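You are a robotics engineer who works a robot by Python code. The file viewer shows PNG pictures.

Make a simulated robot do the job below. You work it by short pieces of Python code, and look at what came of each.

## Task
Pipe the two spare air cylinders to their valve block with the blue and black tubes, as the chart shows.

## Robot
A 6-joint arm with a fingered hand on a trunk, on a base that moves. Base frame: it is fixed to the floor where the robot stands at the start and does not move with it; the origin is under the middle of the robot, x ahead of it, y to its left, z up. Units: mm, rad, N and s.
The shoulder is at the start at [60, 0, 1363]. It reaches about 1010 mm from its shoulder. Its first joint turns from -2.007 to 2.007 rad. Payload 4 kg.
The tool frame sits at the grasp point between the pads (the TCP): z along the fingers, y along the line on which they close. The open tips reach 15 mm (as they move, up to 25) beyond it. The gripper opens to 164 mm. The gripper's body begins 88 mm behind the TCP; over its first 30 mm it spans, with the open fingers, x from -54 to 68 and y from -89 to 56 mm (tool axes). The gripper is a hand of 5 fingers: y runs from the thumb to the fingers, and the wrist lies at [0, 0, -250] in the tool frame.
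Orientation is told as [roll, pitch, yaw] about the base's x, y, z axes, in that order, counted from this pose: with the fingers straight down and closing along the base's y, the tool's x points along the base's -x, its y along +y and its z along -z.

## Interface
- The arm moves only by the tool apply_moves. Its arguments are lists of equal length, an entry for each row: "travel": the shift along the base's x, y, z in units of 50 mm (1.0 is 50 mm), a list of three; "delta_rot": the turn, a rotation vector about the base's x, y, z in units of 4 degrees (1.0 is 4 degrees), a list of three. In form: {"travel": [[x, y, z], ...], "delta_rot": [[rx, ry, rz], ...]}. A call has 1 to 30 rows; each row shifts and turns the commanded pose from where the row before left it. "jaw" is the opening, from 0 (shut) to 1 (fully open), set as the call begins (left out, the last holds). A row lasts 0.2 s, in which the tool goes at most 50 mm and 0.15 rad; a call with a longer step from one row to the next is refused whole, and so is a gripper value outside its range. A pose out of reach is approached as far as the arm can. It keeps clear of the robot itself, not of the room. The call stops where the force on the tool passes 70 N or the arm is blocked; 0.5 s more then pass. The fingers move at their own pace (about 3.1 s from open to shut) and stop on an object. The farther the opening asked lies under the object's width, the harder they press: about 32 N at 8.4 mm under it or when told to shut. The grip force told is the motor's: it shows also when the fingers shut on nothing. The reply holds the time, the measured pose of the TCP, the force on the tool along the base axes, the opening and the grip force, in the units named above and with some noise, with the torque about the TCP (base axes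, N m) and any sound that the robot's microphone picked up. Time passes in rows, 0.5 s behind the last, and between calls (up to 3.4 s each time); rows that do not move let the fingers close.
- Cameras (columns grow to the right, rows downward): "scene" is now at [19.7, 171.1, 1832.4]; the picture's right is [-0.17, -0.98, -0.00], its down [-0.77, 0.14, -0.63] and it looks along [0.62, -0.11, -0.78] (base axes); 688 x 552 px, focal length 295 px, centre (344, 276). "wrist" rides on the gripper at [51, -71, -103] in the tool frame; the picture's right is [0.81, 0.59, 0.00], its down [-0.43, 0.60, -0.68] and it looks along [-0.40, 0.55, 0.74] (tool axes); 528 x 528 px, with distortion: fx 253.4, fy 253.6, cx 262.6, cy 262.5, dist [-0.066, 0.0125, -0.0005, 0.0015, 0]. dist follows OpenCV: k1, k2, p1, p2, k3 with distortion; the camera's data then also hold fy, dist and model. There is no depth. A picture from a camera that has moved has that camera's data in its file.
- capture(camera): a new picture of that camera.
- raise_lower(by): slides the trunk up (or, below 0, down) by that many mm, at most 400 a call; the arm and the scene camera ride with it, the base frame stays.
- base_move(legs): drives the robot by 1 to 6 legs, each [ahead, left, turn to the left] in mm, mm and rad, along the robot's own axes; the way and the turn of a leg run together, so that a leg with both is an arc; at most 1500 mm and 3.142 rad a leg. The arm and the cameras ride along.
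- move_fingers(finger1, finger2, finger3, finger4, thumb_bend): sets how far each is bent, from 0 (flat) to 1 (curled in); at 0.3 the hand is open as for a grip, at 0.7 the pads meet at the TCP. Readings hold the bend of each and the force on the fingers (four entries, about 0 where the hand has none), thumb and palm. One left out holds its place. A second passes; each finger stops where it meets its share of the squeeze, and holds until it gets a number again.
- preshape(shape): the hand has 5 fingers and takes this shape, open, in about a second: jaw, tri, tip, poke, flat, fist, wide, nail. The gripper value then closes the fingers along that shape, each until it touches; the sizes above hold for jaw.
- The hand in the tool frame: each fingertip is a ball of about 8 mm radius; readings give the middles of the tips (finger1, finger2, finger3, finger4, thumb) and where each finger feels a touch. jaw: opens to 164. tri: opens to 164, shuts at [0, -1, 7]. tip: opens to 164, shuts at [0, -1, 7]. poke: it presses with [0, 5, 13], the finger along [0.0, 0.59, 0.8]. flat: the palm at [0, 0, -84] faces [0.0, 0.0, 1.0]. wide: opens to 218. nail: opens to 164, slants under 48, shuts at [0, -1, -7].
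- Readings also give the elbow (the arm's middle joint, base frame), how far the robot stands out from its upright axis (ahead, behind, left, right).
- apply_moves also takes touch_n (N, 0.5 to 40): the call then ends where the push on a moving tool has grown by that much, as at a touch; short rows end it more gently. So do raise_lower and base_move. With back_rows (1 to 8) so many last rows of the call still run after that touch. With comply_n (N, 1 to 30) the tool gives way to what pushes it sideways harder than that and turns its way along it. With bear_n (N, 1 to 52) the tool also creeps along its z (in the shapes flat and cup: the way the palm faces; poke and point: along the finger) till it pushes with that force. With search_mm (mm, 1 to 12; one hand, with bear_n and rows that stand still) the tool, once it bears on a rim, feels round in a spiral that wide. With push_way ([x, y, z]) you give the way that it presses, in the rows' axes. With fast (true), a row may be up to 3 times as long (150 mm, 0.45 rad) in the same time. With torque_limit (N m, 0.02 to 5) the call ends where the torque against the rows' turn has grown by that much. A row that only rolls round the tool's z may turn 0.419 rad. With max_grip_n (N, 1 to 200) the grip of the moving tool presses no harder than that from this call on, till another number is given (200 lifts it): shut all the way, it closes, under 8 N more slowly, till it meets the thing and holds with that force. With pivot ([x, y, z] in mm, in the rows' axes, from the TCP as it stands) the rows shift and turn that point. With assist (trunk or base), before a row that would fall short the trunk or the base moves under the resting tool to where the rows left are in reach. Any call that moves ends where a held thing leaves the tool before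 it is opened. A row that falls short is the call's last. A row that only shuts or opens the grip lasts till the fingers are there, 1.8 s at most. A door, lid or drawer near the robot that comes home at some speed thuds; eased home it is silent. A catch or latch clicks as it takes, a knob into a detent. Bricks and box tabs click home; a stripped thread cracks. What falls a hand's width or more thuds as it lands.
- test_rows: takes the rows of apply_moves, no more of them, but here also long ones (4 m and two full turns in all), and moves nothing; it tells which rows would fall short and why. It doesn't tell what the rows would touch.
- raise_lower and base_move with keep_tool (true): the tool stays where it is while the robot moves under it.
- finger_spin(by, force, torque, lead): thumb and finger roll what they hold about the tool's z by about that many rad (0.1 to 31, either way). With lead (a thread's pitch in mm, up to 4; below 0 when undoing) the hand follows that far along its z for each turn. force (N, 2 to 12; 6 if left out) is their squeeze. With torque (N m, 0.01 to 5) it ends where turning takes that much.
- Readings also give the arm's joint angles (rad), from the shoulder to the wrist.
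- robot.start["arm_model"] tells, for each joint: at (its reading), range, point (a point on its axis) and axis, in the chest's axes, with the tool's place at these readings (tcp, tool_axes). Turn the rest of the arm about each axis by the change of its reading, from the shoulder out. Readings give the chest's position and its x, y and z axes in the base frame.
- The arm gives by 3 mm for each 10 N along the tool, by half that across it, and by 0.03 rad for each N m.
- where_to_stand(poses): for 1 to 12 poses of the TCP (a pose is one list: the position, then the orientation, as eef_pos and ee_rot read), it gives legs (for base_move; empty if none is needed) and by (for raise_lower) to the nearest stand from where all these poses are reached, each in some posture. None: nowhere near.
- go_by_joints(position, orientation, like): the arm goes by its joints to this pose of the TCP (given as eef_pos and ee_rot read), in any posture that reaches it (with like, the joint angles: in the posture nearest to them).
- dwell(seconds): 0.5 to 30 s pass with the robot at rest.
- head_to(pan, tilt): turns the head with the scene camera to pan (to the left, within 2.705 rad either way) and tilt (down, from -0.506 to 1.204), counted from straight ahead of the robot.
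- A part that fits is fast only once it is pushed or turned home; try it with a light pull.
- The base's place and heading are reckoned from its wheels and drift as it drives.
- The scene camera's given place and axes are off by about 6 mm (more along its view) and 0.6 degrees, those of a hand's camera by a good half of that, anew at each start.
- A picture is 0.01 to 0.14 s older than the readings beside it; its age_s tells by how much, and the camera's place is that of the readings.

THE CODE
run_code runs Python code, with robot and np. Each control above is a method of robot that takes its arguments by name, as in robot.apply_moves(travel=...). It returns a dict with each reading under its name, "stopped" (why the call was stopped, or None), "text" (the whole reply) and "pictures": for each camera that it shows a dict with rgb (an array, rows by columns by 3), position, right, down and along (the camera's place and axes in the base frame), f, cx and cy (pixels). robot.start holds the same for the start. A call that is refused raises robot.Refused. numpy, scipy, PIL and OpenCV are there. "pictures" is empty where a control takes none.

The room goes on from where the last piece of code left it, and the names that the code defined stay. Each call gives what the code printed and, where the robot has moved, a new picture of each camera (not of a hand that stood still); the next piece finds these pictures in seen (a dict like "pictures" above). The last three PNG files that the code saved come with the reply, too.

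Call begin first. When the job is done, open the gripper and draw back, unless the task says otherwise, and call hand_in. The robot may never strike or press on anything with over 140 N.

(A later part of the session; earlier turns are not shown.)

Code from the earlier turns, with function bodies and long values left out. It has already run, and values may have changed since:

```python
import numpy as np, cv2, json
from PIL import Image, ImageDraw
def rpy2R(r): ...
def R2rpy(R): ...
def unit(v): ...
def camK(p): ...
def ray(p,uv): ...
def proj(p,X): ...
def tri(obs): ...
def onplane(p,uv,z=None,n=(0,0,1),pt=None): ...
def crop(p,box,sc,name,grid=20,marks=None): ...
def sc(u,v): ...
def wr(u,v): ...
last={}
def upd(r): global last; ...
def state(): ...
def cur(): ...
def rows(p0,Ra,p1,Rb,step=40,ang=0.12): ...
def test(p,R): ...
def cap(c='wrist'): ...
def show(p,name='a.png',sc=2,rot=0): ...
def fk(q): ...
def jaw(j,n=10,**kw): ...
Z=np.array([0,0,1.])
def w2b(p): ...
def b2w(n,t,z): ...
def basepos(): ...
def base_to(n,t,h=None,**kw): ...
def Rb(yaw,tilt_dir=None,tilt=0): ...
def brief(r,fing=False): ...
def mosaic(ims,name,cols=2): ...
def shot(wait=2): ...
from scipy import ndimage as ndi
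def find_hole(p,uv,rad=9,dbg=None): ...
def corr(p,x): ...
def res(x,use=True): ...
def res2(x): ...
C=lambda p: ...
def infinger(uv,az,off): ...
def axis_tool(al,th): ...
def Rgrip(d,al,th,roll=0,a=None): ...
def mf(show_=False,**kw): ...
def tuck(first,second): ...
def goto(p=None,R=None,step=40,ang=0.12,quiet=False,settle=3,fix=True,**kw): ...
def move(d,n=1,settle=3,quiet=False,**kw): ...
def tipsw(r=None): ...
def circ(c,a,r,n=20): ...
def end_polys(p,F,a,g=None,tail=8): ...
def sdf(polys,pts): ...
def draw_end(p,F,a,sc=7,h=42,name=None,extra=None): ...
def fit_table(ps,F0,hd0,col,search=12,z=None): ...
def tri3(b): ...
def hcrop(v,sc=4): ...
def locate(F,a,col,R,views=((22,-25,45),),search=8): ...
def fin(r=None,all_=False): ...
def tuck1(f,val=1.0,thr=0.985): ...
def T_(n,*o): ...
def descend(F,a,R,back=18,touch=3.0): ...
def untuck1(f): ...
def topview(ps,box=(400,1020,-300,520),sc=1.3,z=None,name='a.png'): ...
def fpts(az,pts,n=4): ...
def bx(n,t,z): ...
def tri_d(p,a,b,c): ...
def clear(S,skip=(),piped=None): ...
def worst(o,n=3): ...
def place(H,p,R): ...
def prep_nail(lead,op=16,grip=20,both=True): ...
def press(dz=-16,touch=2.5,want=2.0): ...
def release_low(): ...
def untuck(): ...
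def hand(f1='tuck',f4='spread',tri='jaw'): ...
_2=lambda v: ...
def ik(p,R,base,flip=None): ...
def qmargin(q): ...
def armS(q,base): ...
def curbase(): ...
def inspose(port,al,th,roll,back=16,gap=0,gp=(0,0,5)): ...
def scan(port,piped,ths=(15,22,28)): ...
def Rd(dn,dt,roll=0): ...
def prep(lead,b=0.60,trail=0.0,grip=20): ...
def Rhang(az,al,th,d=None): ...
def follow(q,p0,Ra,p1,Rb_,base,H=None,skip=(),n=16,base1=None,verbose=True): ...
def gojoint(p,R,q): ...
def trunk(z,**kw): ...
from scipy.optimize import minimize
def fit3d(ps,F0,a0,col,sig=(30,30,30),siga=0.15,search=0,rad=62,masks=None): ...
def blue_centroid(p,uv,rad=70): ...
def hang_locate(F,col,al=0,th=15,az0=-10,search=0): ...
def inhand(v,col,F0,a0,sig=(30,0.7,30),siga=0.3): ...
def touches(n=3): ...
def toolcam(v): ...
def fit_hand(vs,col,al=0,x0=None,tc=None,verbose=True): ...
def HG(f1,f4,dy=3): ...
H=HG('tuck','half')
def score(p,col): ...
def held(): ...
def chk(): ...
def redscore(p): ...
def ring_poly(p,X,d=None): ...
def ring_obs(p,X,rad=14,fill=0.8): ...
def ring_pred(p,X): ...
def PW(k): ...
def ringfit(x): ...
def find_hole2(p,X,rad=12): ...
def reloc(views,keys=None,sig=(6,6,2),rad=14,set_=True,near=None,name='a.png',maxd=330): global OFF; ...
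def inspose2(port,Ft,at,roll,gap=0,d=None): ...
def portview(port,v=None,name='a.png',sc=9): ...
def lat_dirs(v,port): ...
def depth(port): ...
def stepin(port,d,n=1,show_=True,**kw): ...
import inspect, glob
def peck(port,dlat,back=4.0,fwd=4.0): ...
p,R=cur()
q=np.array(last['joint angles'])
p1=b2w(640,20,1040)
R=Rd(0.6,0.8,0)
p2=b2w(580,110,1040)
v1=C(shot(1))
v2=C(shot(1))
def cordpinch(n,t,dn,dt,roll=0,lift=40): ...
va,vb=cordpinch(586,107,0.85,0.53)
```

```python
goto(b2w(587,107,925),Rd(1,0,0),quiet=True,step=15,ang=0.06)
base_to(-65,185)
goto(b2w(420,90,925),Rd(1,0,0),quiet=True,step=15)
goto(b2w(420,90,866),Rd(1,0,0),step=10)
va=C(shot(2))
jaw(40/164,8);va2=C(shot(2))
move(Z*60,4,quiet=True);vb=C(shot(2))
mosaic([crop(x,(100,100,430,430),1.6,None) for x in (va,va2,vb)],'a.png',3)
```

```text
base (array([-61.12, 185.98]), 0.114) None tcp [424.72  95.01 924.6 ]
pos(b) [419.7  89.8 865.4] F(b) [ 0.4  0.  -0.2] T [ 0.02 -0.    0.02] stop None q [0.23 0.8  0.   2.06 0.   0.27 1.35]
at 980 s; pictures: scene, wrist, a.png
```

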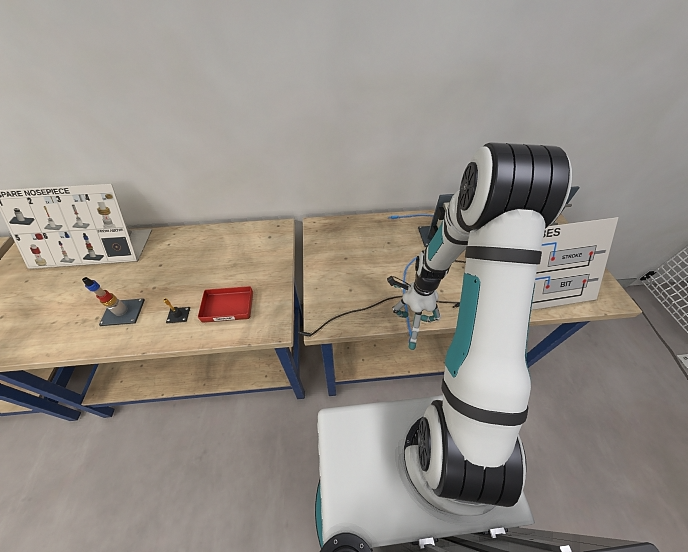

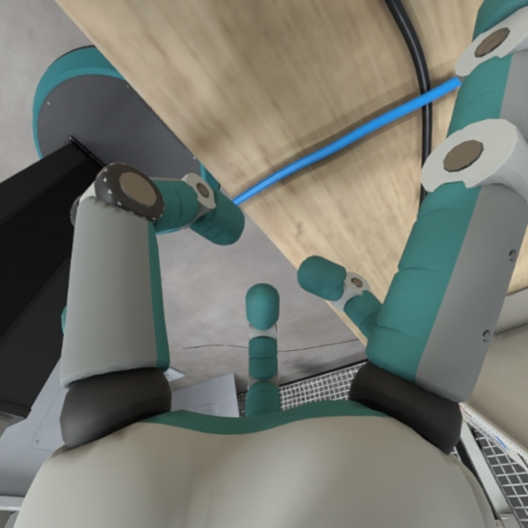

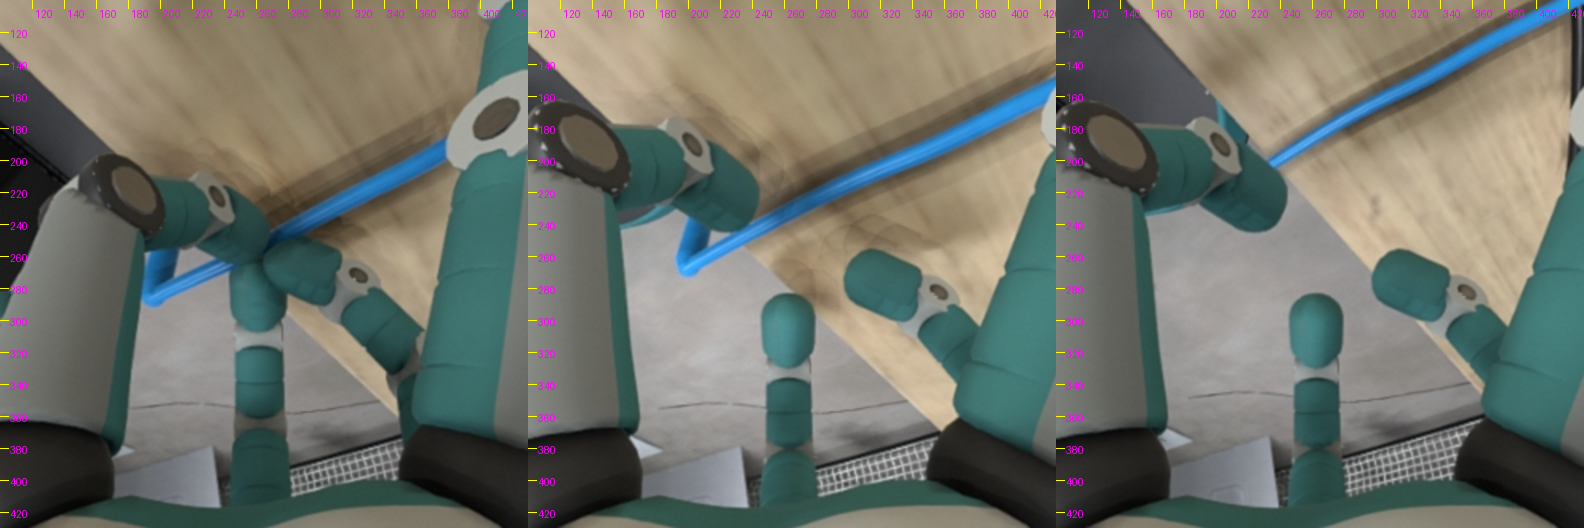

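```python
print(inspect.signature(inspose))
def table(port,piped,al,ths=(5,10,15,20,25),rolls=range(-80,91,10),trail='half'):
    Hh=hand('tuck',trail) if al==0 else hand(trail,'tuck')
    print(port,piped,'al',al,'rolls',list(rolls))
    for th in ths:
        row=[]
        for roll in rolls:
            o=clear(np.vstack([place(Hh,*inspose(port,al,th,roll,gap=-3)),place(Hh,*inspose(port,al,th,roll,gap=22))]),skip=(port,),piped=piped)
            k,vv=worst(o,1)[0];row.append('%s:%d'%(k[:3],round(vv)))
        print(th,' '.join('%7s'%x for x in row))
table('Bc',['B2'],180);table('Bc',['B2'],0)
```

```text
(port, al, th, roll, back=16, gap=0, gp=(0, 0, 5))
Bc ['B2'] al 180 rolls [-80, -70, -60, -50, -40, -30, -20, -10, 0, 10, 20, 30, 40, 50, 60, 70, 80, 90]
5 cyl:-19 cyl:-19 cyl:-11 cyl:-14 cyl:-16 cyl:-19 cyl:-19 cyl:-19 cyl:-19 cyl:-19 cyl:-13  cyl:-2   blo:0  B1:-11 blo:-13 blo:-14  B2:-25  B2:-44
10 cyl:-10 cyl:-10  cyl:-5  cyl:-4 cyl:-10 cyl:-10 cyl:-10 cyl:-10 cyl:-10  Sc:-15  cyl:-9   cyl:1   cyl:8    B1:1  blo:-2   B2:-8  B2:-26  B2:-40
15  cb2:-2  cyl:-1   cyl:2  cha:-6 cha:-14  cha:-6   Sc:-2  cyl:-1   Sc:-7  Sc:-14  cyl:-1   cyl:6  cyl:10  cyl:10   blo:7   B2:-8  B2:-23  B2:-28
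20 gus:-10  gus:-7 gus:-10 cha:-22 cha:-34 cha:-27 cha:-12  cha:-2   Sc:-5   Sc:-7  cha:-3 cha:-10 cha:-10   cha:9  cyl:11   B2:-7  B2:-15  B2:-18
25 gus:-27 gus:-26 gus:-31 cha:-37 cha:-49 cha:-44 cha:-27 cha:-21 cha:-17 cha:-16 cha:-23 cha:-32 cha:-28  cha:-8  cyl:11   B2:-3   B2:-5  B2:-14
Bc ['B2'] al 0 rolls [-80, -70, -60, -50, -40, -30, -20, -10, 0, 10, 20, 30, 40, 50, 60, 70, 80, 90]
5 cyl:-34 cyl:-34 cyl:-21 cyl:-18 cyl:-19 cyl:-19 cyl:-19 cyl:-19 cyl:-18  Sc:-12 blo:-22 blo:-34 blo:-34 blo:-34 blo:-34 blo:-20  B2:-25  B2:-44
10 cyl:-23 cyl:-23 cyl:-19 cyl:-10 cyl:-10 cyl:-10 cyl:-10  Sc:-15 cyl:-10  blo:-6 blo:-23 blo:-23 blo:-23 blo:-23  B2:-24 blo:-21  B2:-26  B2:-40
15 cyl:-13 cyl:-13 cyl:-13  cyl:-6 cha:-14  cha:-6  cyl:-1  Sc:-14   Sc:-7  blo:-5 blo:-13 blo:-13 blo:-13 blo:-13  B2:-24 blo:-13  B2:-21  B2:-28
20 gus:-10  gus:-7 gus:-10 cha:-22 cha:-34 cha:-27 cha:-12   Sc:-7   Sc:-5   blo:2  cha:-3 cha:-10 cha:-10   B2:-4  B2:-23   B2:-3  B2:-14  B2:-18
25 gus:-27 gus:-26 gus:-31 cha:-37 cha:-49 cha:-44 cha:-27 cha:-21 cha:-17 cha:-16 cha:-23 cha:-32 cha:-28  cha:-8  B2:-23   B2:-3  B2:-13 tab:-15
at 980 s; pictures: none, as the robot has not moved
```

```python
H2=hand('half','tuck')
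def stands(port,al,th,roll,ns=(-100,0,60,110),ts=range(-100,501,100),zs=(1150,1250,1350),top=6):
    Hh=hand('tuck','half') if al==0 else hand('half','tuck');p,R=inspose(port,al,th,roll);out=[]
    for n in ns:
        for t in ts:
            for z in zs:
                for q in ik(p,R,(n,t,0,z)):
                    m=qmargin(q)
                    if m<0.1: continue
                    o=clear(armS(q,(n,t,0,z)));out.append((round(float(min(o.values())),1),n,t,z,round(float(m),2),q.round(2).tolist()))
    out.sort(key=lambda x:-(min(x[0],45)+20*min(x[4],0.4)+20*min(abs(x[5][5]),0.6)))
    for x in out[:top]: print(x)
stands('Bc',180,17,55,top=10)
Fh=b2w(368,88,816)
for az in (-10,0,10):
    R=Rhang(az,180,13);print(az,[ (x.round(2).tolist(),round(qmargin(x),2)) for x in ik(Fh+Z*16,R,(-270,20,0,1100))])
```

```text
(41.8, 60, 400, 1150, 0.4, [0.78, 1.45, 0.0, 0.43, 2.25, -0.47, 1.28])
(41.7, 60, 400, 1150, 0.4, [0.78, 1.45, 0.0, 0.43, -0.89, 0.47, -1.86])
(40.4, 110, 400, 1150, 0.82, [0.83, 1.23, 0.0, 0.85, -1.27, 0.34, -1.46])
(40.4, 110, 400, 1150, 0.82, [0.83, 1.23, 0.0, 0.85, 1.87, -0.34, 1.68])
(39.7, 110, 400, 1250, 0.64, [0.83, 1.46, 0.0, 0.68, -1.43, 0.32, -1.3])
(39.7, 110, 400, 1250, 0.64, [0.83, 1.46, 0.0, 0.68, 1.71, -0.32, 1.84])
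(34.6, 0, 300, 1150, 0.67, [0.62, 1.31, 0.0, 0.71, 1.97, -0.53, 1.67])
(34.5, 0, 300, 1150, 0.67, [0.62, 1.31, 0.0, 0.71, -1.17, 0.53, -1.47])
(34.3, 0, 300, 1250, 0.41, [0.62, 1.58, 0.0, 0.45, -1.19, 0.53, -1.45])
(34.3, 0, 300, 1250, 0.41, [0.62, 1.58, 0.0, 0.45, 1.95, -0.53, 1.69])
-10 [([-0.31, 0.9, 0.0, 2.2, -2.65, 1.31, -1.59], np.float64(0.11)), ([-0.31, 0.9, 0.0, 2.2, 0.49, -1.31, 1.55], np.float64(0.11))]
0 [([-0.2, 0.89, 0.0, 2.24, -2.94, 1.33, -1.57], np.float64(-0.08)), ([-0.2, 0.89, 0.0, 2.24, 0.2, -1.33, 1.57], np.float64(0.08))]
10 [([-0.07, 0.89, 0.0, 2.25, 3.04, 1.34, -1.57], np.float64(-0.18)), ([-0.07, 0.89, 0.0, 2.25, -0.1, -1.34, 1.57], np.float64(0.08))]
at 980 s; pictures: none, as the robot has not moved
```

```python
move(Z*120,4,quiet=True)
base_to(-285,20)
trunk(1100)
prep('finger4',trail=0.45)
R=Rhang(-10,180,13);p=Fh+Z*30-unit(R[:,2]*[1,1,0])*90
q=[x for x in ik(p,R,curbase()) if x[5]<0][0];print(q,qmargin(q),w2b(cur()[0]))
```

```text
base (array([-279.84,   21.69]), 0.107) None tcp [ 197.31  -78.45 1044.5 ]
t 1001.8 bend [0.21, 0.6, 0.6, 1.0, 0.6] ff [0.1, 0.0, 0.0, 0.0, 0.0, 0.0] tips [[94.8, -31.0, 3.1], [17.2, 23.1, 6.0], [-16.3, 23.5, 5.2], [19.3, 6.4, -47.2], [0.5, -27.9, 6.9]] [] F [ 0.   0.1 -0. ] 
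[-0.45  0.84  0.    2.39  0.61 -1.41  1.62] 0.0034727634493858517 [196.61 -79.28 867.4 ]
at 1002 s; pictures: scene, wrist
```

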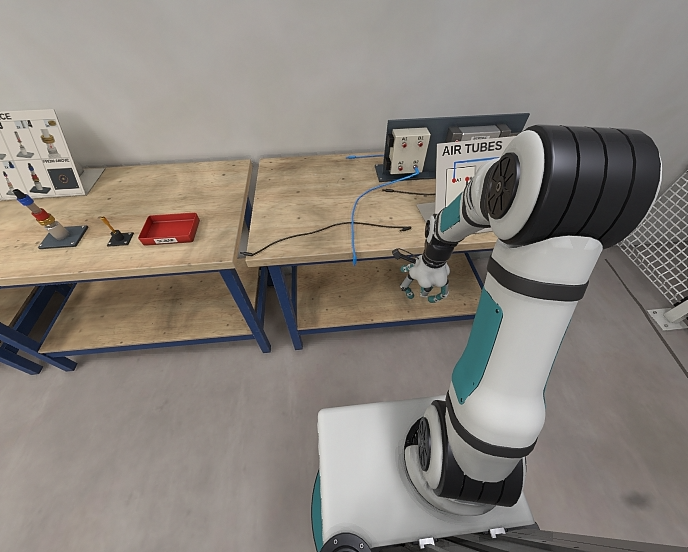

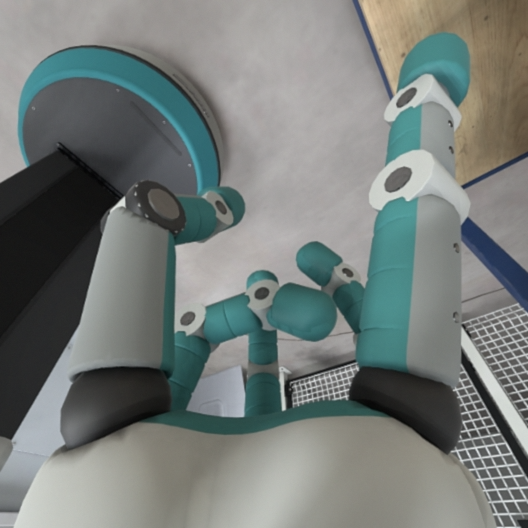

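```python
base_to(-335,20)
tuck1('finger1',0.45);mf(finger2=.69,finger3=.69,thumb_bend=.6);fin(all_=True)
q=[x for x in ik(p,R,curbase()) if x[5]<0][0];print(q,qmargin(q))
gojoint(p,R,q)
F,a,vs=hang_locate(Fh,'U',al=180,th=13,search=8)
mosaic([draw_end(v,F,a,6,42) for v in vs],'a.png',3)
```

```text
base (array([-343.52,   17.45]), 0.113) None tcp [138.43 -80.32 866.6 ]
t 1008.3 bend [0.45, 0.67, 0.67, 1.0, 0.6] ff [0.1, 0.0, 0.0, 0.1, 0.0, 0.0] tips [[57.6, -18.7, 7.4], [8.2, 11.3, 6.4], [-7.5, 9.7, 7.7], [19.3, 6.4, -47.2], [0.5, -27.9, 6.9]] [] F [-0.1 -0.1 -0. ] 
[-0.38  0.85  0.    2.25  0.56 -1.31  1.55] 0.104629356080576
pos(b) [279.1 104.1 846.7] F(b) [0.1 0.1 0. ] T [-0.03  0.    0.  ] stop None q [-0.39  0.84  0.    2.26  0.56 -1.31  1.55]
hang F [373.42  94.66 821.6 ] [-0.01  0.01 -1.  ]
at 1022 s; pictures: scene, wrist, a.png
```

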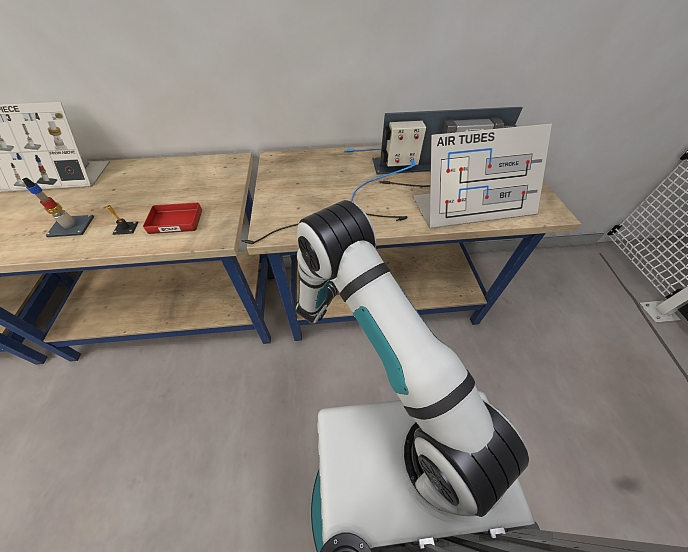

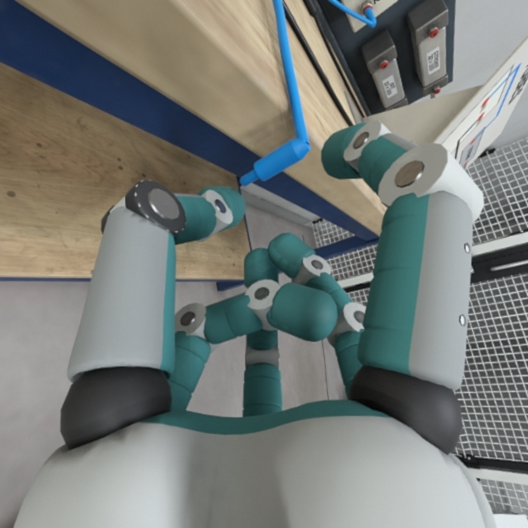

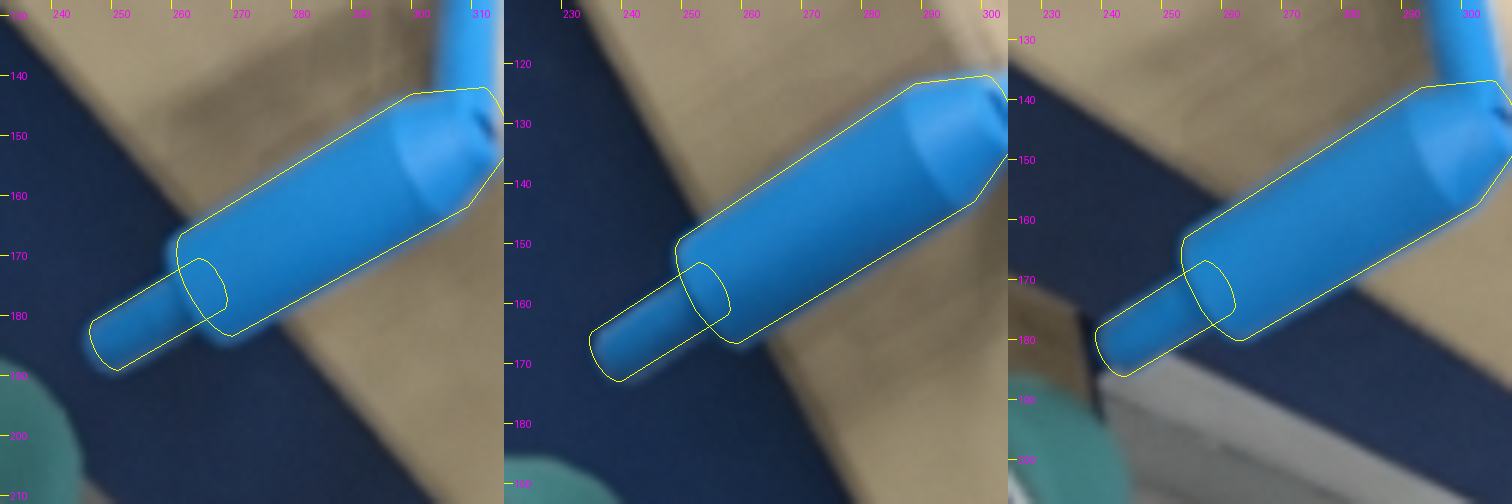

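```python
def hang_approach(F,a,al,th,az=-10,yoff=-6.5,zoff=8,back=16):
    mf(finger2=.69,finger3=.69,thumb_bend=.6);mf(finger2=.69,finger3=.69,thumb_bend=.6);fin()
    R=Rhang(az,al,th);tgt=F-a*back-R@np.array([0,yoff,zoff]);b=unit(R[:,2]*[1,1,0])
    goto(tgt-b*35+R[:,1]*3,R,quiet=True);goto(tgt+R[:,1]*3,R,step=8,quiet=True);goto(tgt,R,step=2,quiet=True)
    v=C(shot(2));return v,R,tgt
v,R,tgt=hang_approach(F,a,180,13)
fin();draw_end(v,F,a,9,50,'a.png')
```

```text
t 1023.7 bend [0.45, 0.68, 0.68, 1.0, 0.6] ff [0.1, 0.1, 0.1, 0.0, 0.0, 0.0] tips [[6.8, 8.6, 6.7], [-7.2, 9.2, 6.0], [0.5, -27.9, 6.9]] [] F [-0.3 -0.1  0. ] 
t 1030.1 bend [0.45, 0.68, 0.68, 1.0, 0.6] ff [0.0, 0.0, 0.0, 0.0, 0.0, 0.0] tips [[6.8, 8.6, 6.7], [-7.2, 9.2, 6.0], [0.5, -27.9, 6.9]] [] F [-0.4  0.1  0.1]
at 1030 s; pictures: scene, wrist, a.png
```

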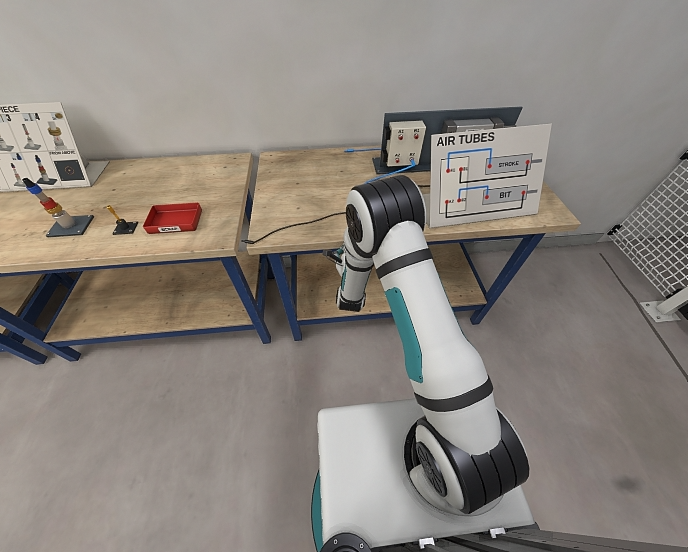

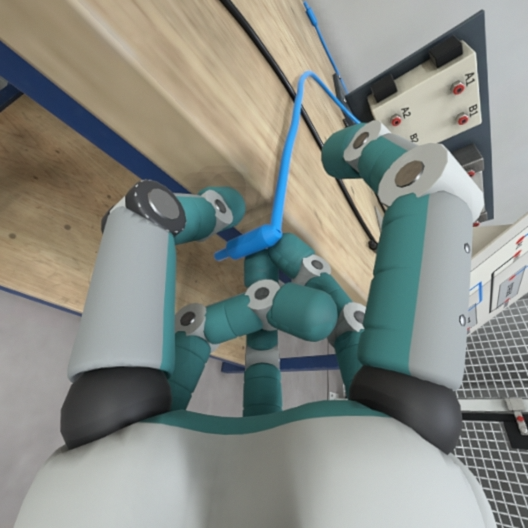

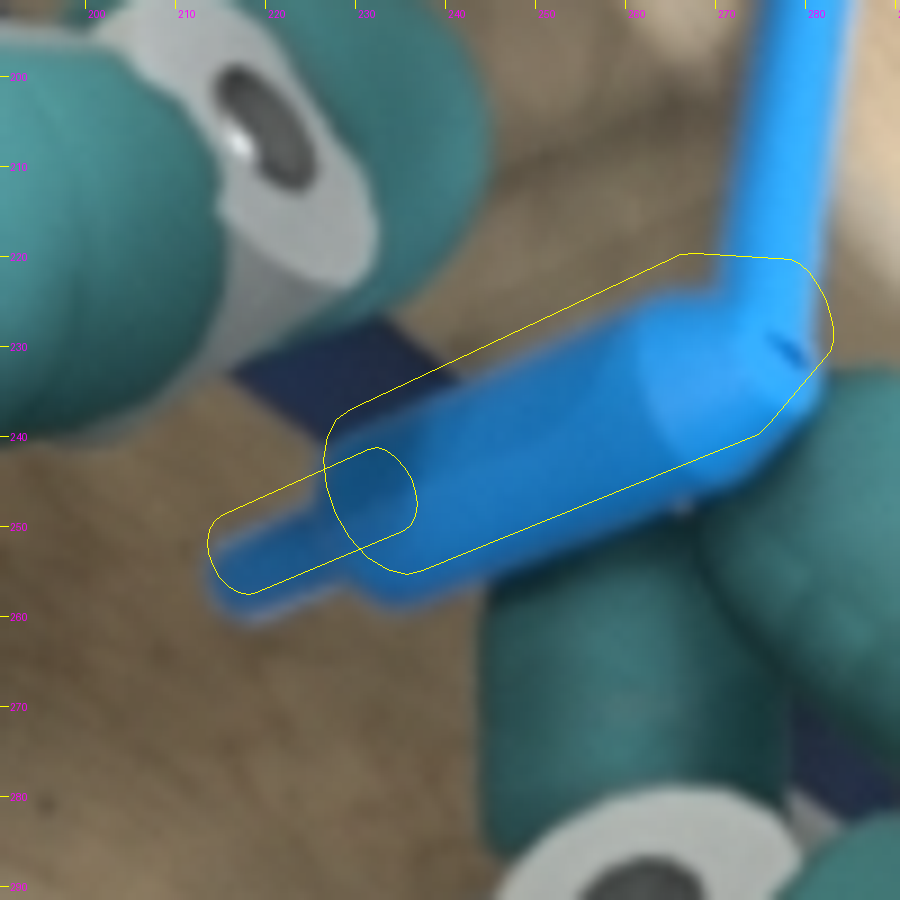

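```python
def tool_fit_free(v,col,al,th,y_fix,x0=(0,7,16)):
    """sleeve in the tool frame with y of the pinch point fixed: fit z, alpha, s"""
    p=toolcam(v);s,bad=score(p,col)
    def un(x):
        a=axis_tool(x[1],th);return np.array([0,y_fix,x[0]])+a*x[2],a
    x=np.array([x0[1],al,x0[2]],float);uv=proj(p,un(x)[0]-un(x)[1]*8);yy,xx=np.mgrid[0:528,0:528];m=(np.hypot(xx-uv[0],yy-uv[1])<48)&~bad
    pts=np.c_[xx[m],yy[m]].astype(float);s=s[m]
    def cost(x):
        F,a=un(x);m=1/(1+np.exp(np.clip(sdf(end_polys(p,F,a,tail=0),pts)/0.4,-30,30)));return (m*(1-2*s)).sum()
    for it in range(2): x=minimize(cost,x,method='Nelder-Mead',options=dict(initial_simplex=np.vstack([x,x+np.diag([2,3,2])]),xatol=0.02,fatol=0.05)).x
    return un(x)+(x,)
ims=[]
for i in range(3):
    Ft_,at_,x=tool_fit_free(v,'U',180,13,-5.0);print(i,'z,al,s',x.round(1));ims.append(draw_end(toolcam(v),Ft_,at_,6,42))
    if i<2: move(-R[:,1]*1.5,quiet=True);v=C(shot(3))
mosaic(ims,'a.png',3)
```

```text
0 z,al,s [  5.9 180.2  18.2]
1 z,al,s [  4.7 182.3  16.5]
2 z,al,s [  3.6 184.2  16.8]
at 1033 s; pictures: scene, wrist, a.png
```

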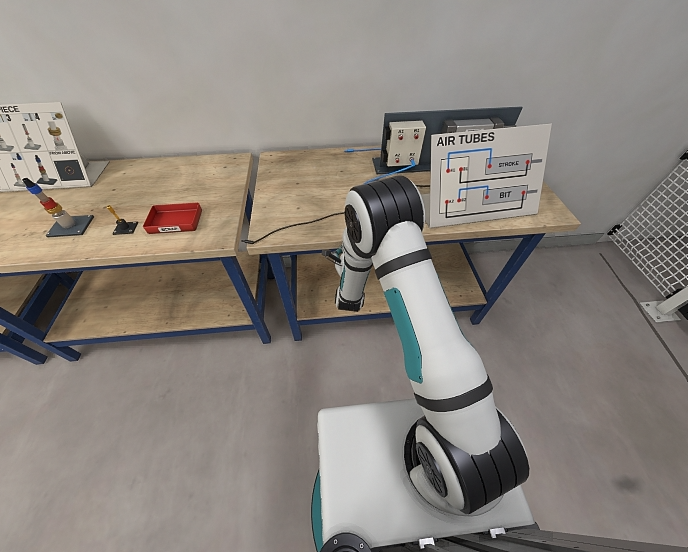

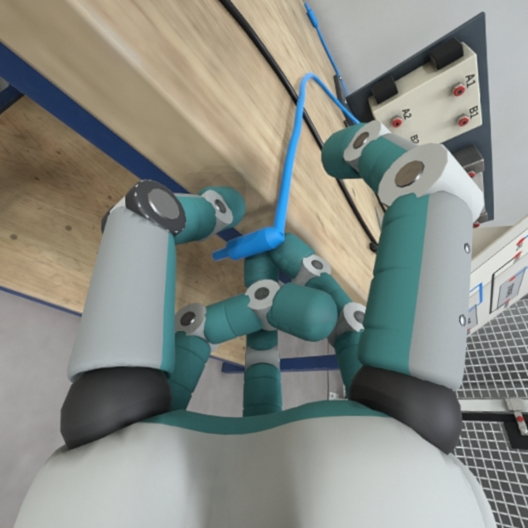

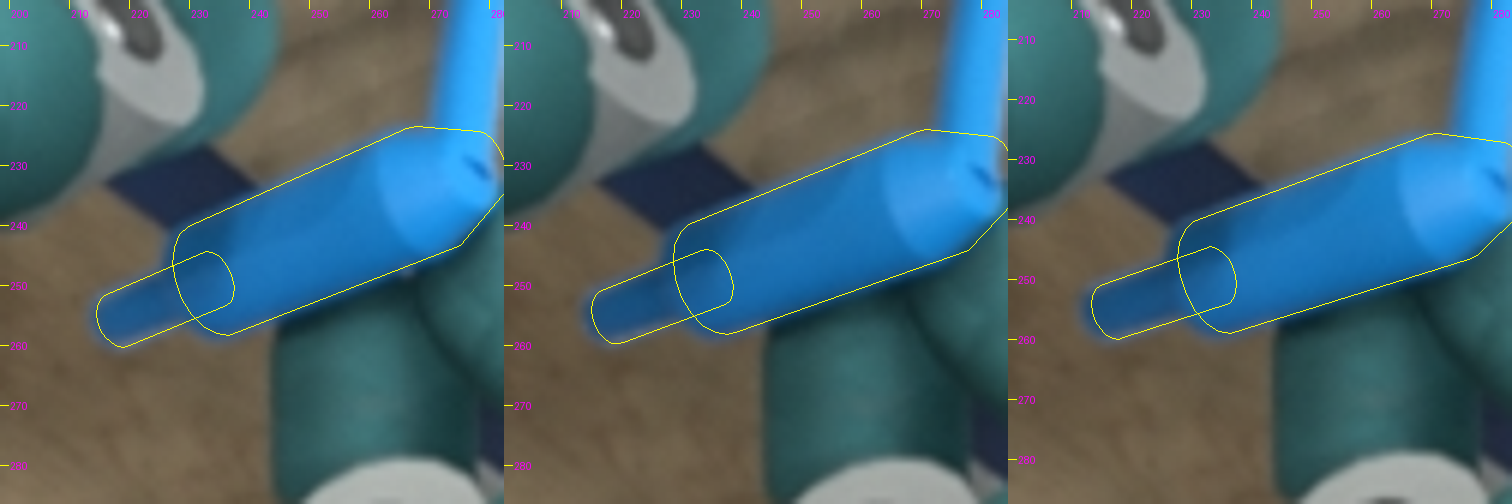

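```python
move(R[:,1]*2.5-unit(R[:,2]*[1,1,0])*1.0,quiet=True,settle=6)
for i in range(3): mf(thumb_bend=0.70);fin()
v=C(shot(2));crop(v,(190,190,320,310),7,'a.png',10)
```

```text
t 1036.4 bend [0.45, 0.65, 0.65, 1.0, 0.7] ff [0.1, 6.3, 7.6, 0.0, 12.4, 0.0] tips [[6.7, 13.8, 8.6], [-7.6, 14.2, 9.0], [0.2, -7.8, 7.1]] ['touch: [-, [6.1, 9.3, 8.5], [-6.3, 9.2, 9.3], -, [-0.1, -3.1, 6.9]]'] F [0.  0.2 0.1] 
t 1037.5 bend [0.45, 0.65, 0.65, 1.0, 0.69] ff [0.0, 8.4, 9.3, 0.0, 17.6, 0.1] tips [[7.0, 15.2, 10.0], [-7.3, 15.0, 9.1], [0.2, -6.4, 4.3]] ['touch: [-, [6.7, 10.7, 5.9], [-6.5, 9.2, 8.5], -, [0.3, -1.1, 4.7]]'] F [ 0.2  0.3 -0. ] 
t 1038.4 bend [0.45, 0.65, 0.65, 1.0, 0.69] ff [0.0, 8.5, 9.2, 0.0, 17.7, 0.1] tips [[7.0, 15.2, 10.0], [-7.3, 15.0, 9.1], [0.2, -6.4, 4.3]] ['touch: [-, [7.2, 11.4, 6.1], [-7.0, 10.3, 7.6], -, [0.3, -0.3, 5.2]]'] F [ 0.4 -0.1 -0.2]
at 1039 s; pictures: scene, wrist, a.png
```

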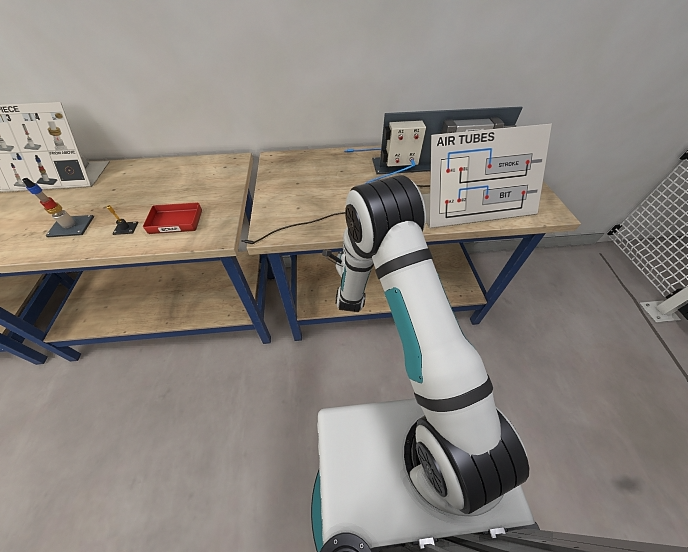

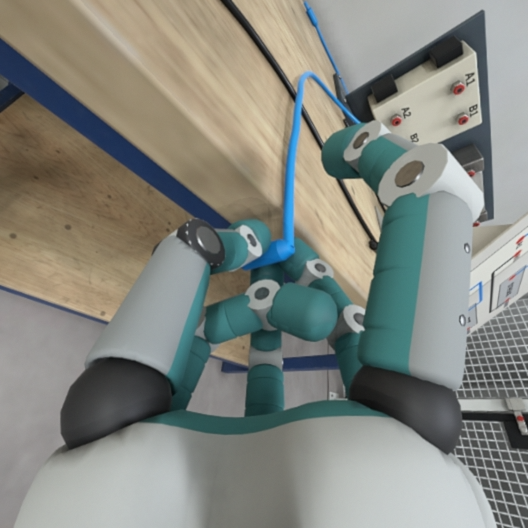

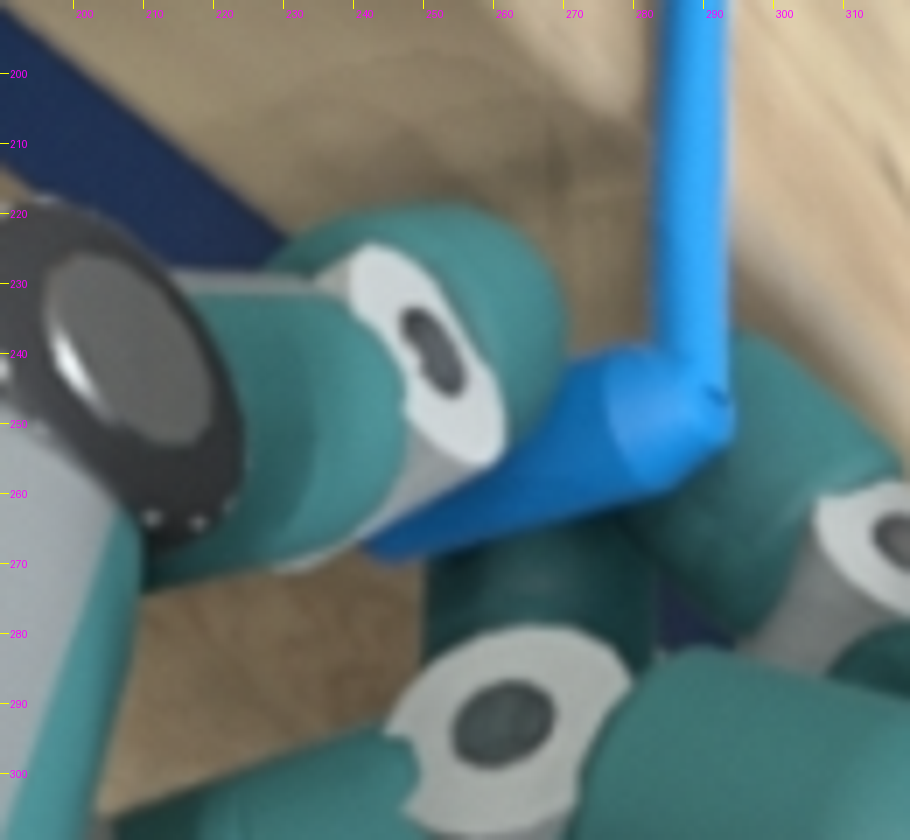

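```python
p,R=cur()
goto(p+Z*80,R,step=10,quiet=True);chk();fin()
vs=[C(shot(2)),C(shot(1))]
tc=touches(8);print(tc.round(1))
crop(vs[0],(200,205,320,300),9,'a.png',10)
```

```text
t 1042.1 bend [0.45, 0.65, 0.65, 1.0, 0.69] ff [0.1, 8.4, 9.4, 0.0, 17.6, 0.1] tips [[7.0, 15.2, 10.0], [-7.3, 15.0, 9.1], [0.2, -6.4, 4.3]] ['touch: [-, [6.8, 11.6, 5.5], [-7.0, 9.3, 7.9], -, [-0.5, -1.1, 4.8]]'] F [0.1 0.  0.1] 
[[ 7.  10.8  6.1]
 [-6.8  9.9  7.9]
 [ 0.2 -0.7  5. ]]
at 1047 s; pictures: scene, wrist, a.png
```

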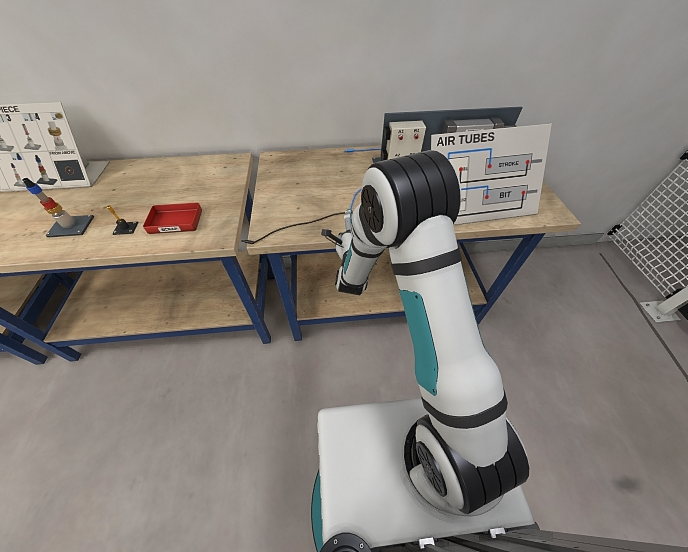

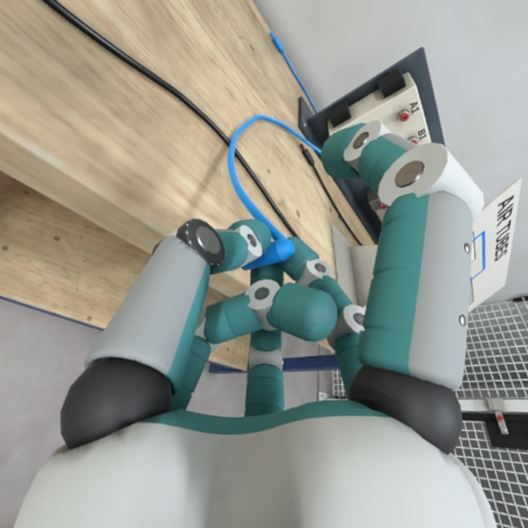

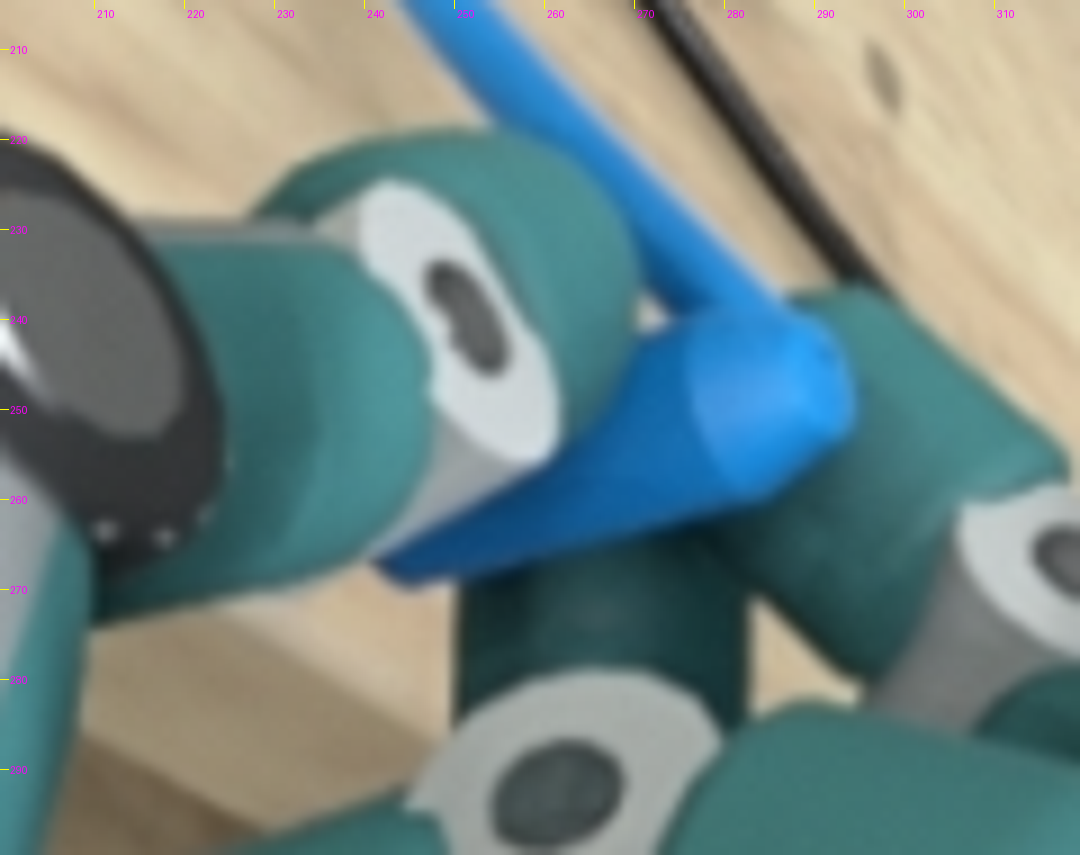

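```python
def polys2(p,F,a,g):
    Bc_=F-a*(g['lb']+g['lt']);los_=unit(Bc_-p['position'])
    parts=[np.vstack([circ(F,a,g['rs']),circ(F+a*g['ls'],a,g['rs'])]),
           np.vstack([circ(F,a,g['rb'],32),circ(F-a*g['lb'],a,g['rb'],32),circ(Bc_,a,3.0)]),circ(Bc_,los_,3.0)]
    return [cv2.convexHull(proj(p,x).astype(np.float32))[:,0] for x in parts]
def draw2(p,F,a,g,sc=8,h=50):
    uv=proj(p,F-a*10);box=(int(uv[0])-h,int(uv[1])-h,int(uv[0])+h,int(uv[1])+h)
    im=crop(p,box,sc,None,10);d=ImageDraw.Draw(im);m=lambda q:[((u+0.5-box[0])*sc,(w+0.5-box[1])*sc) for u,w in q]
    for P_ in polys2(p,F,a,g)+[proj(p,circ(F-a*g['lb'],a,g['rb'],32))]: q=m(P_);d.line(q+[q[0]],fill=(255,255,0))
    return im
G2=dict(ls=14.0,rs=3.0,lb=26.0,rb=6.0,lt=6.0)
def polymask(P_,dil=1):
    m=np.zeros((528,528),np.uint8);cv2.fillPoly(m,[np.array(P_,np.int32)],1);return ndi.binary_dilation(m>0,iterations=dil)
THUMB=[(228,226),(240,220),(252,218),(263,223),(269,234),(270,243),(267,250),(260,257),(250,262),(240,268),(228,272),(210,275),(150,290),(150,200),(200,200)]
def fit_rear(vs,s_fn,tc,bad,g,al=180,x0=None,sig=(0.5,0.8,1.5),w=4):
    y0=(tc[0,1]+tc[1,1])/4+tc[2,1]/2;z0=(tc[0,2]+tc[1,2])/4+tc[2,2]/2
    a0=al+np.degrees(np.arctan2(tc[0,1]-tc[1,1],tc[0,0]-tc[1,0]))
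    def un(x):
        a=axis_tool(x[2],x[3]);return np.array([0,x[0],x[1]])+a*x[4],a
    x=np.array([y0,z0,a0,13,17.]) if x0 is None else np.array(x0,float)
    p=toolcam(vs[0]);s=np.mean([s_fn(v) for v in vs],0);uv=proj(p,un(x)[0]-un(x)[1]*12);yy,xx=np.mgrid[0:528,0:528]
    m=(np.hypot(xx-uv[0],yy-uv[1])<55)&~bad;pts=np.c_[xx[m],yy[m]].astype(float);s=s[m]
    def cost(x,pri=True):
        F,a=un(x);m=1/(1+np.exp(np.clip(sdf(polys2(p,F,a,g),pts)/0.4,-30,30)))
        return (m*(1-2*s)).sum()+(w*(((x[0]-y0)/sig[0])**2+((x[1]-z0)/sig[1])**2+((x[2]-a0)/sig[2])**2)/4 if pri else 0)
    for it in range(3): x=minimize(cost,x,method='Nelder-Mead',options=dict(initial_simplex=np.vstack([x,x+np.diag([1,1,3,3,2])]),xatol=0.02,fatol=0.02,maxfev=900)).x
    print('prior',np.round([y0,z0,a0],1),'fit y,z,al,th,s',x.round(1),round(cost(x,False),1))
    return un(x)+(x,)
def s_bg(v):
    im=v['rgb'].astype(float);return np.clip((im[...,2]-im[...,1]+2)/58,0,1)
bad=polymask(THUMB)|polymask([(240,195),(256,200),(290,238),(276,240),(268,236),(250,218)],1)
ims=[]
for lb in (25,27):
    g=dict(G2,lb=lb,lt=32-lb if lb==25 else 6)
    Ft,at,xh=fit_rear(vs,s_bg,tc,bad,g);ims.append(draw2(toolcam(vs[0]),Ft,at,g,7.5))
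mosaic(ims,'a.png',2)
```

```text
prior [  4.8   6.  183.6] fit y,z,al,th,s [  5.6   3.9 182.9  16.8  17.2] -553.5
prior [  4.8   6.  183.6] fit y,z,al,th,s [  5.6   4.  182.8  17.3  18.3] -556.8
at 1047 s; pictures: a.png
```

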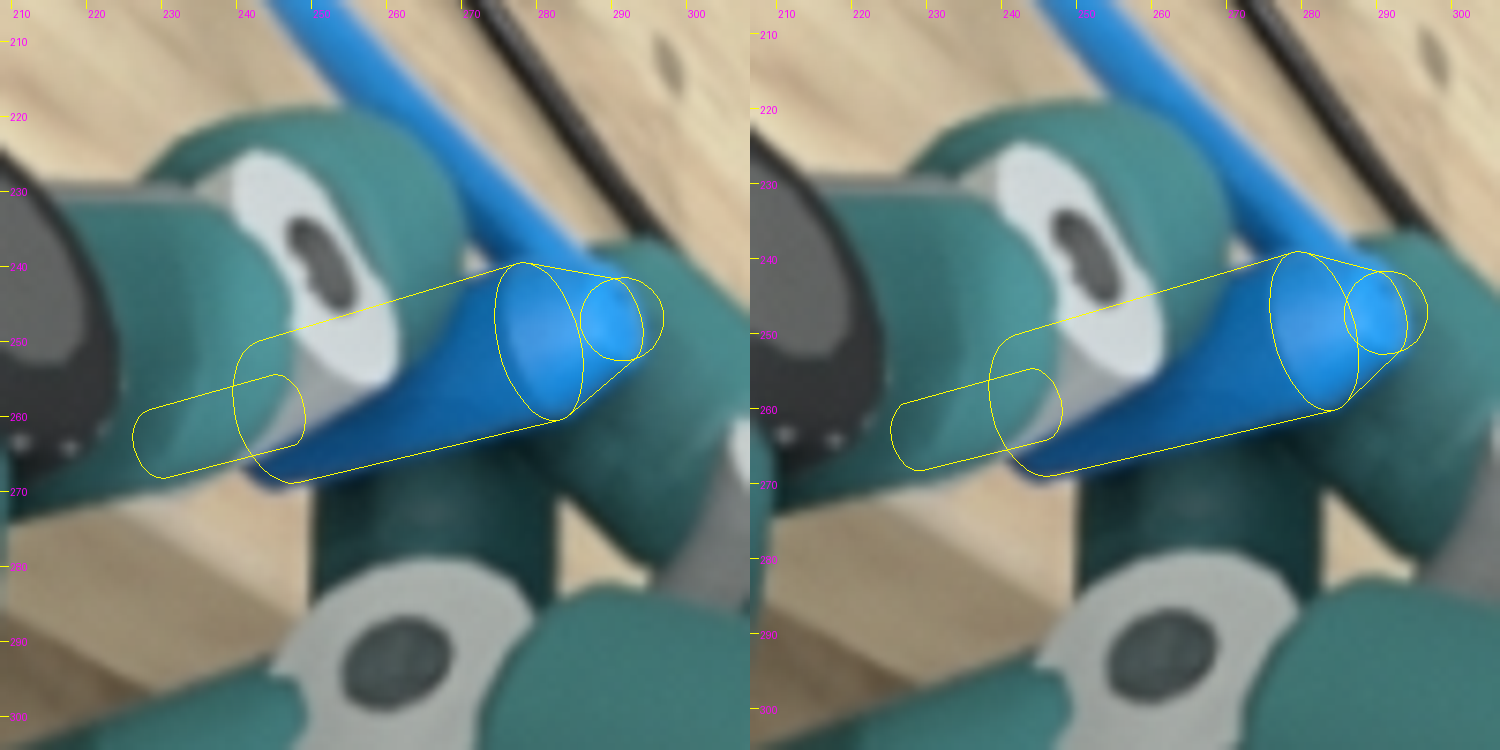

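```python
G2=dict(ls=14.0,rs=3.0,lb=27.0,rb=5.9,lt=5.0)
at=axis_tool(183,16);Ft=np.array([0,5.4,4.4])+at*19
for roll in (40,45,50,55,60,65):
    o=clear(np.vstack([place(H2,*inspose2('Bc',Ft,at,roll,gap=g)) for g in (-3,10,22)]),skip=('Bc',));print(roll,worst(o,4))
pI,RI=inspose2('Bc',Ft,at,55,gap=22);print(w2b(pI),w2b(RI[:,2]))
p,R=cur();q=np.array(last['joint angles']);b0=curbase();print(b0)
p1=b2w(520,40,1020)
q1,_,_=follow(q,p,R,p1,RI,b0,H2)
b1=(-50,330,0,1150)
q2,_,_=follow(q1,p1,RI,p1,RI,b0,H2,base1=b1)
p2=b2w(660,-60,1010)
b2=(100,400,0,1150)
q3,_,_=follow(q2,p1,RI,p2,RI,b1,H2,base1=b2)
p3=pI-RI[:,2]*130*np.array([0,1,1])
print(w2b(p3))
```

```text
40 [('chart2', 1.1), ('cylS', 14.8), ('cylB', 15.2), ('Sc', 20.6)]
45 [('chart2', 4.9), ('cylB', 15.2), ('cylS', 18.9), ('Sc', 20.4)]
50 [('chart2', 14.9), ('cylB', 15.2), ('block', 19.8), ('Sc', 19.8)]
55 [('cylB', 15.2), ('block', 16.4), ('B1', 17.4), ('Sc', 20.3)]
60 [('block', 13.6), ('B1', 14.9), ('cylB', 15.2), ('B2', 17.2)]
65 [('B2', 7.1), ('block', 11.2), ('cylB', 15.2), ('B1', 15.8)]
[ 700.45 -327.49  932.82] [ 0.28 -0.79 -0.55]
(np.float64(-339.36868473016403), np.float64(18.58563489683722), 0.0, np.float64(1100.1))
  unreachable at 1.0
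  unreachable at 0.0
Traceback (most recent call last):
  File "code107", line 13, in <module>
    q3,_,_=follow(q2,p1,RI,p2,RI,b1,H2,base1=b2)
           ~~~~~~^^^^^^^^^^^^^^^^^^^^^^^^^^^^^^^
  File "code64", line 11, in follow
    qn=min(sols,key=lambda x:np.abs(x-q).max());jump=max(jump,np.abs(qn-q).max() if s_>0 else 0);q=qn;m=min(m,qmargin(q))
  File "code64", line 11, in <lambda>
    qn=min(sols,key=lambda x:np.abs(x-q).max());jump=max(jump,np.abs(qn-q).max() if s_>0 else 0);q=qn;m=min(m,qmargin(q))
                                    ~^~
TypeError: unsupported operand type(s) for -: 'float' and 'NoneType'
at 1047 s; pictures: none, as the robot has not moved
```

```python
pa=b2w(520,95,1000);ba=(-195,18,0,1150)
qa=min(ik(pa,R,ba),key=lambda x:abs(x-q).max());print(qa)
bb=(-130,350,0,1150)
qb,_,_=follow(qa,pa,R,pa,R,ba,H2,base1=bb)
pc=b2w(540,0,1020)
qc,_,_=follow(qb,pa,R,pc,RI,bb,H2)
bc=(100,400,0,1150);pd=b2w(660,-20,1060)
qd,_,_=follow(qc,pc,RI,pd,RI,bb,H2,base1=bc)
best=[]
for n_ in (660,675,690):
    for t_ in (-230,-270,-300):
        for z_ in (970,1000,1030):
            pv=b2w(n_,t_,z_);qv,m1,c1=follow(qd,pd,RI,pv,RI,bc,H2,verbose=False,n=12)
            if qv is None: continue
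            _,m2,c2=follow(qv,pv,RI,pI,RI,bc,H2,verbose=False,n=8)
            best.append((round(min(c1,c2),1),round(c1,1),round(min(m1,m2),2),n_,t_,z_))
print(sorted(best)[::-1][:8])
```

```text
[-0.28  0.62  0.    2.11  0.54 -0.98  1.36]
  q [ 0.55  0.59  0.    2.18 -0.43 -1.    1.72] margin 0.31 jump 0.07 [('table', 117.1), ('chart2', 237.6), ('cb2', 272.6)]
  q [ 0.28  0.65  0.    1.69  1.67 -0.76  2.24] margin 0.31 jump 0.17 [('table', 114.9), ('chart2', 138.6), ('cb2', 214.4)]
  q [ 0.48  0.41  0.    1.96  1.49 -0.61  2.29] margin 0.61 jump 0.02 [('sol1', 105.9), ('block', 106.9), ('A1', 119.4)]
[(np.float64(16.0), np.float64(22.9), np.float64(0.61), 690, -230, 1030), (np.float64(15.6), np.float64(18.2), np.float64(0.61), 690, -230, 970), (np.float64(13.9), np.float64(13.9), np.float64(0.61), 690, -230, 1000), (np.float64(13.7), np.float64(20.3), np.float64(0.61), 690, -270, 1030), (np.float64(12.1), np.float64(18.5), np.float64(0.61), 690, -300, 1030), (np.float64(11.0), np.float64(11.0), np.float64(0.61), 690, -270, 970), (np.float64(10.7), np.float64(10.7), np.float64(0.61), 690, -270, 1000), (np.float64(8.8), np.float64(8.8), np.float64(0.61), 690, -300, 1000)]
at 1047 s; pictures: none, as the robot has not moved
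```

```python
trunk(1150);chk()
p,R=cur();goto(b2w(375,95,1000),R,step=15,quiet=True);chk()
base_to(-195,18);chk()
base_to(-130,350,keep_tool=True);chk()
goto(pc,RI,step=15,ang=0.07);chk();fin()
```

```text
base (array([-189.3 ,   14.24]), 0.117) None tcp [ 525.27   95.08 1001.  ]
base (array([-126.68,  350.52]), 0.107) None tcp [ 525.86   92.29 1000.3 ]
pos(b) [ 541.6    0.7 1020.1] F(b) [ 0.1  0.  -0.1] T [-0.02 -0.01  0.  ] stop None q [ 0.27  0.63  0.    1.7   1.67 -0.76  2.24]
  >> touch: [-, [6.7, 11.4, 5.5], [-7.2, 10.1, 8.5], -, [0.5, -0.8, 4.6]]
t 1067.5 bend [0.45, 0.64, 0.64, 1.0, 0.69] ff [0.0, 7.2, 9.0, 0.0, 17.4, 0.0] tips [[7.0, 15.2, 10.0], [-7.9, 15.4, 9.8], [0.7, -5.9, 4.1]] ['touch: [-, [6.7, 11.4, 5.5], [-7.2, 10.1, 8.5], -, [0.5, -0.8, 4.6]]'] F [ 0.1  0.  -0.1]
at 1068 s; pictures: scene, wrist
```

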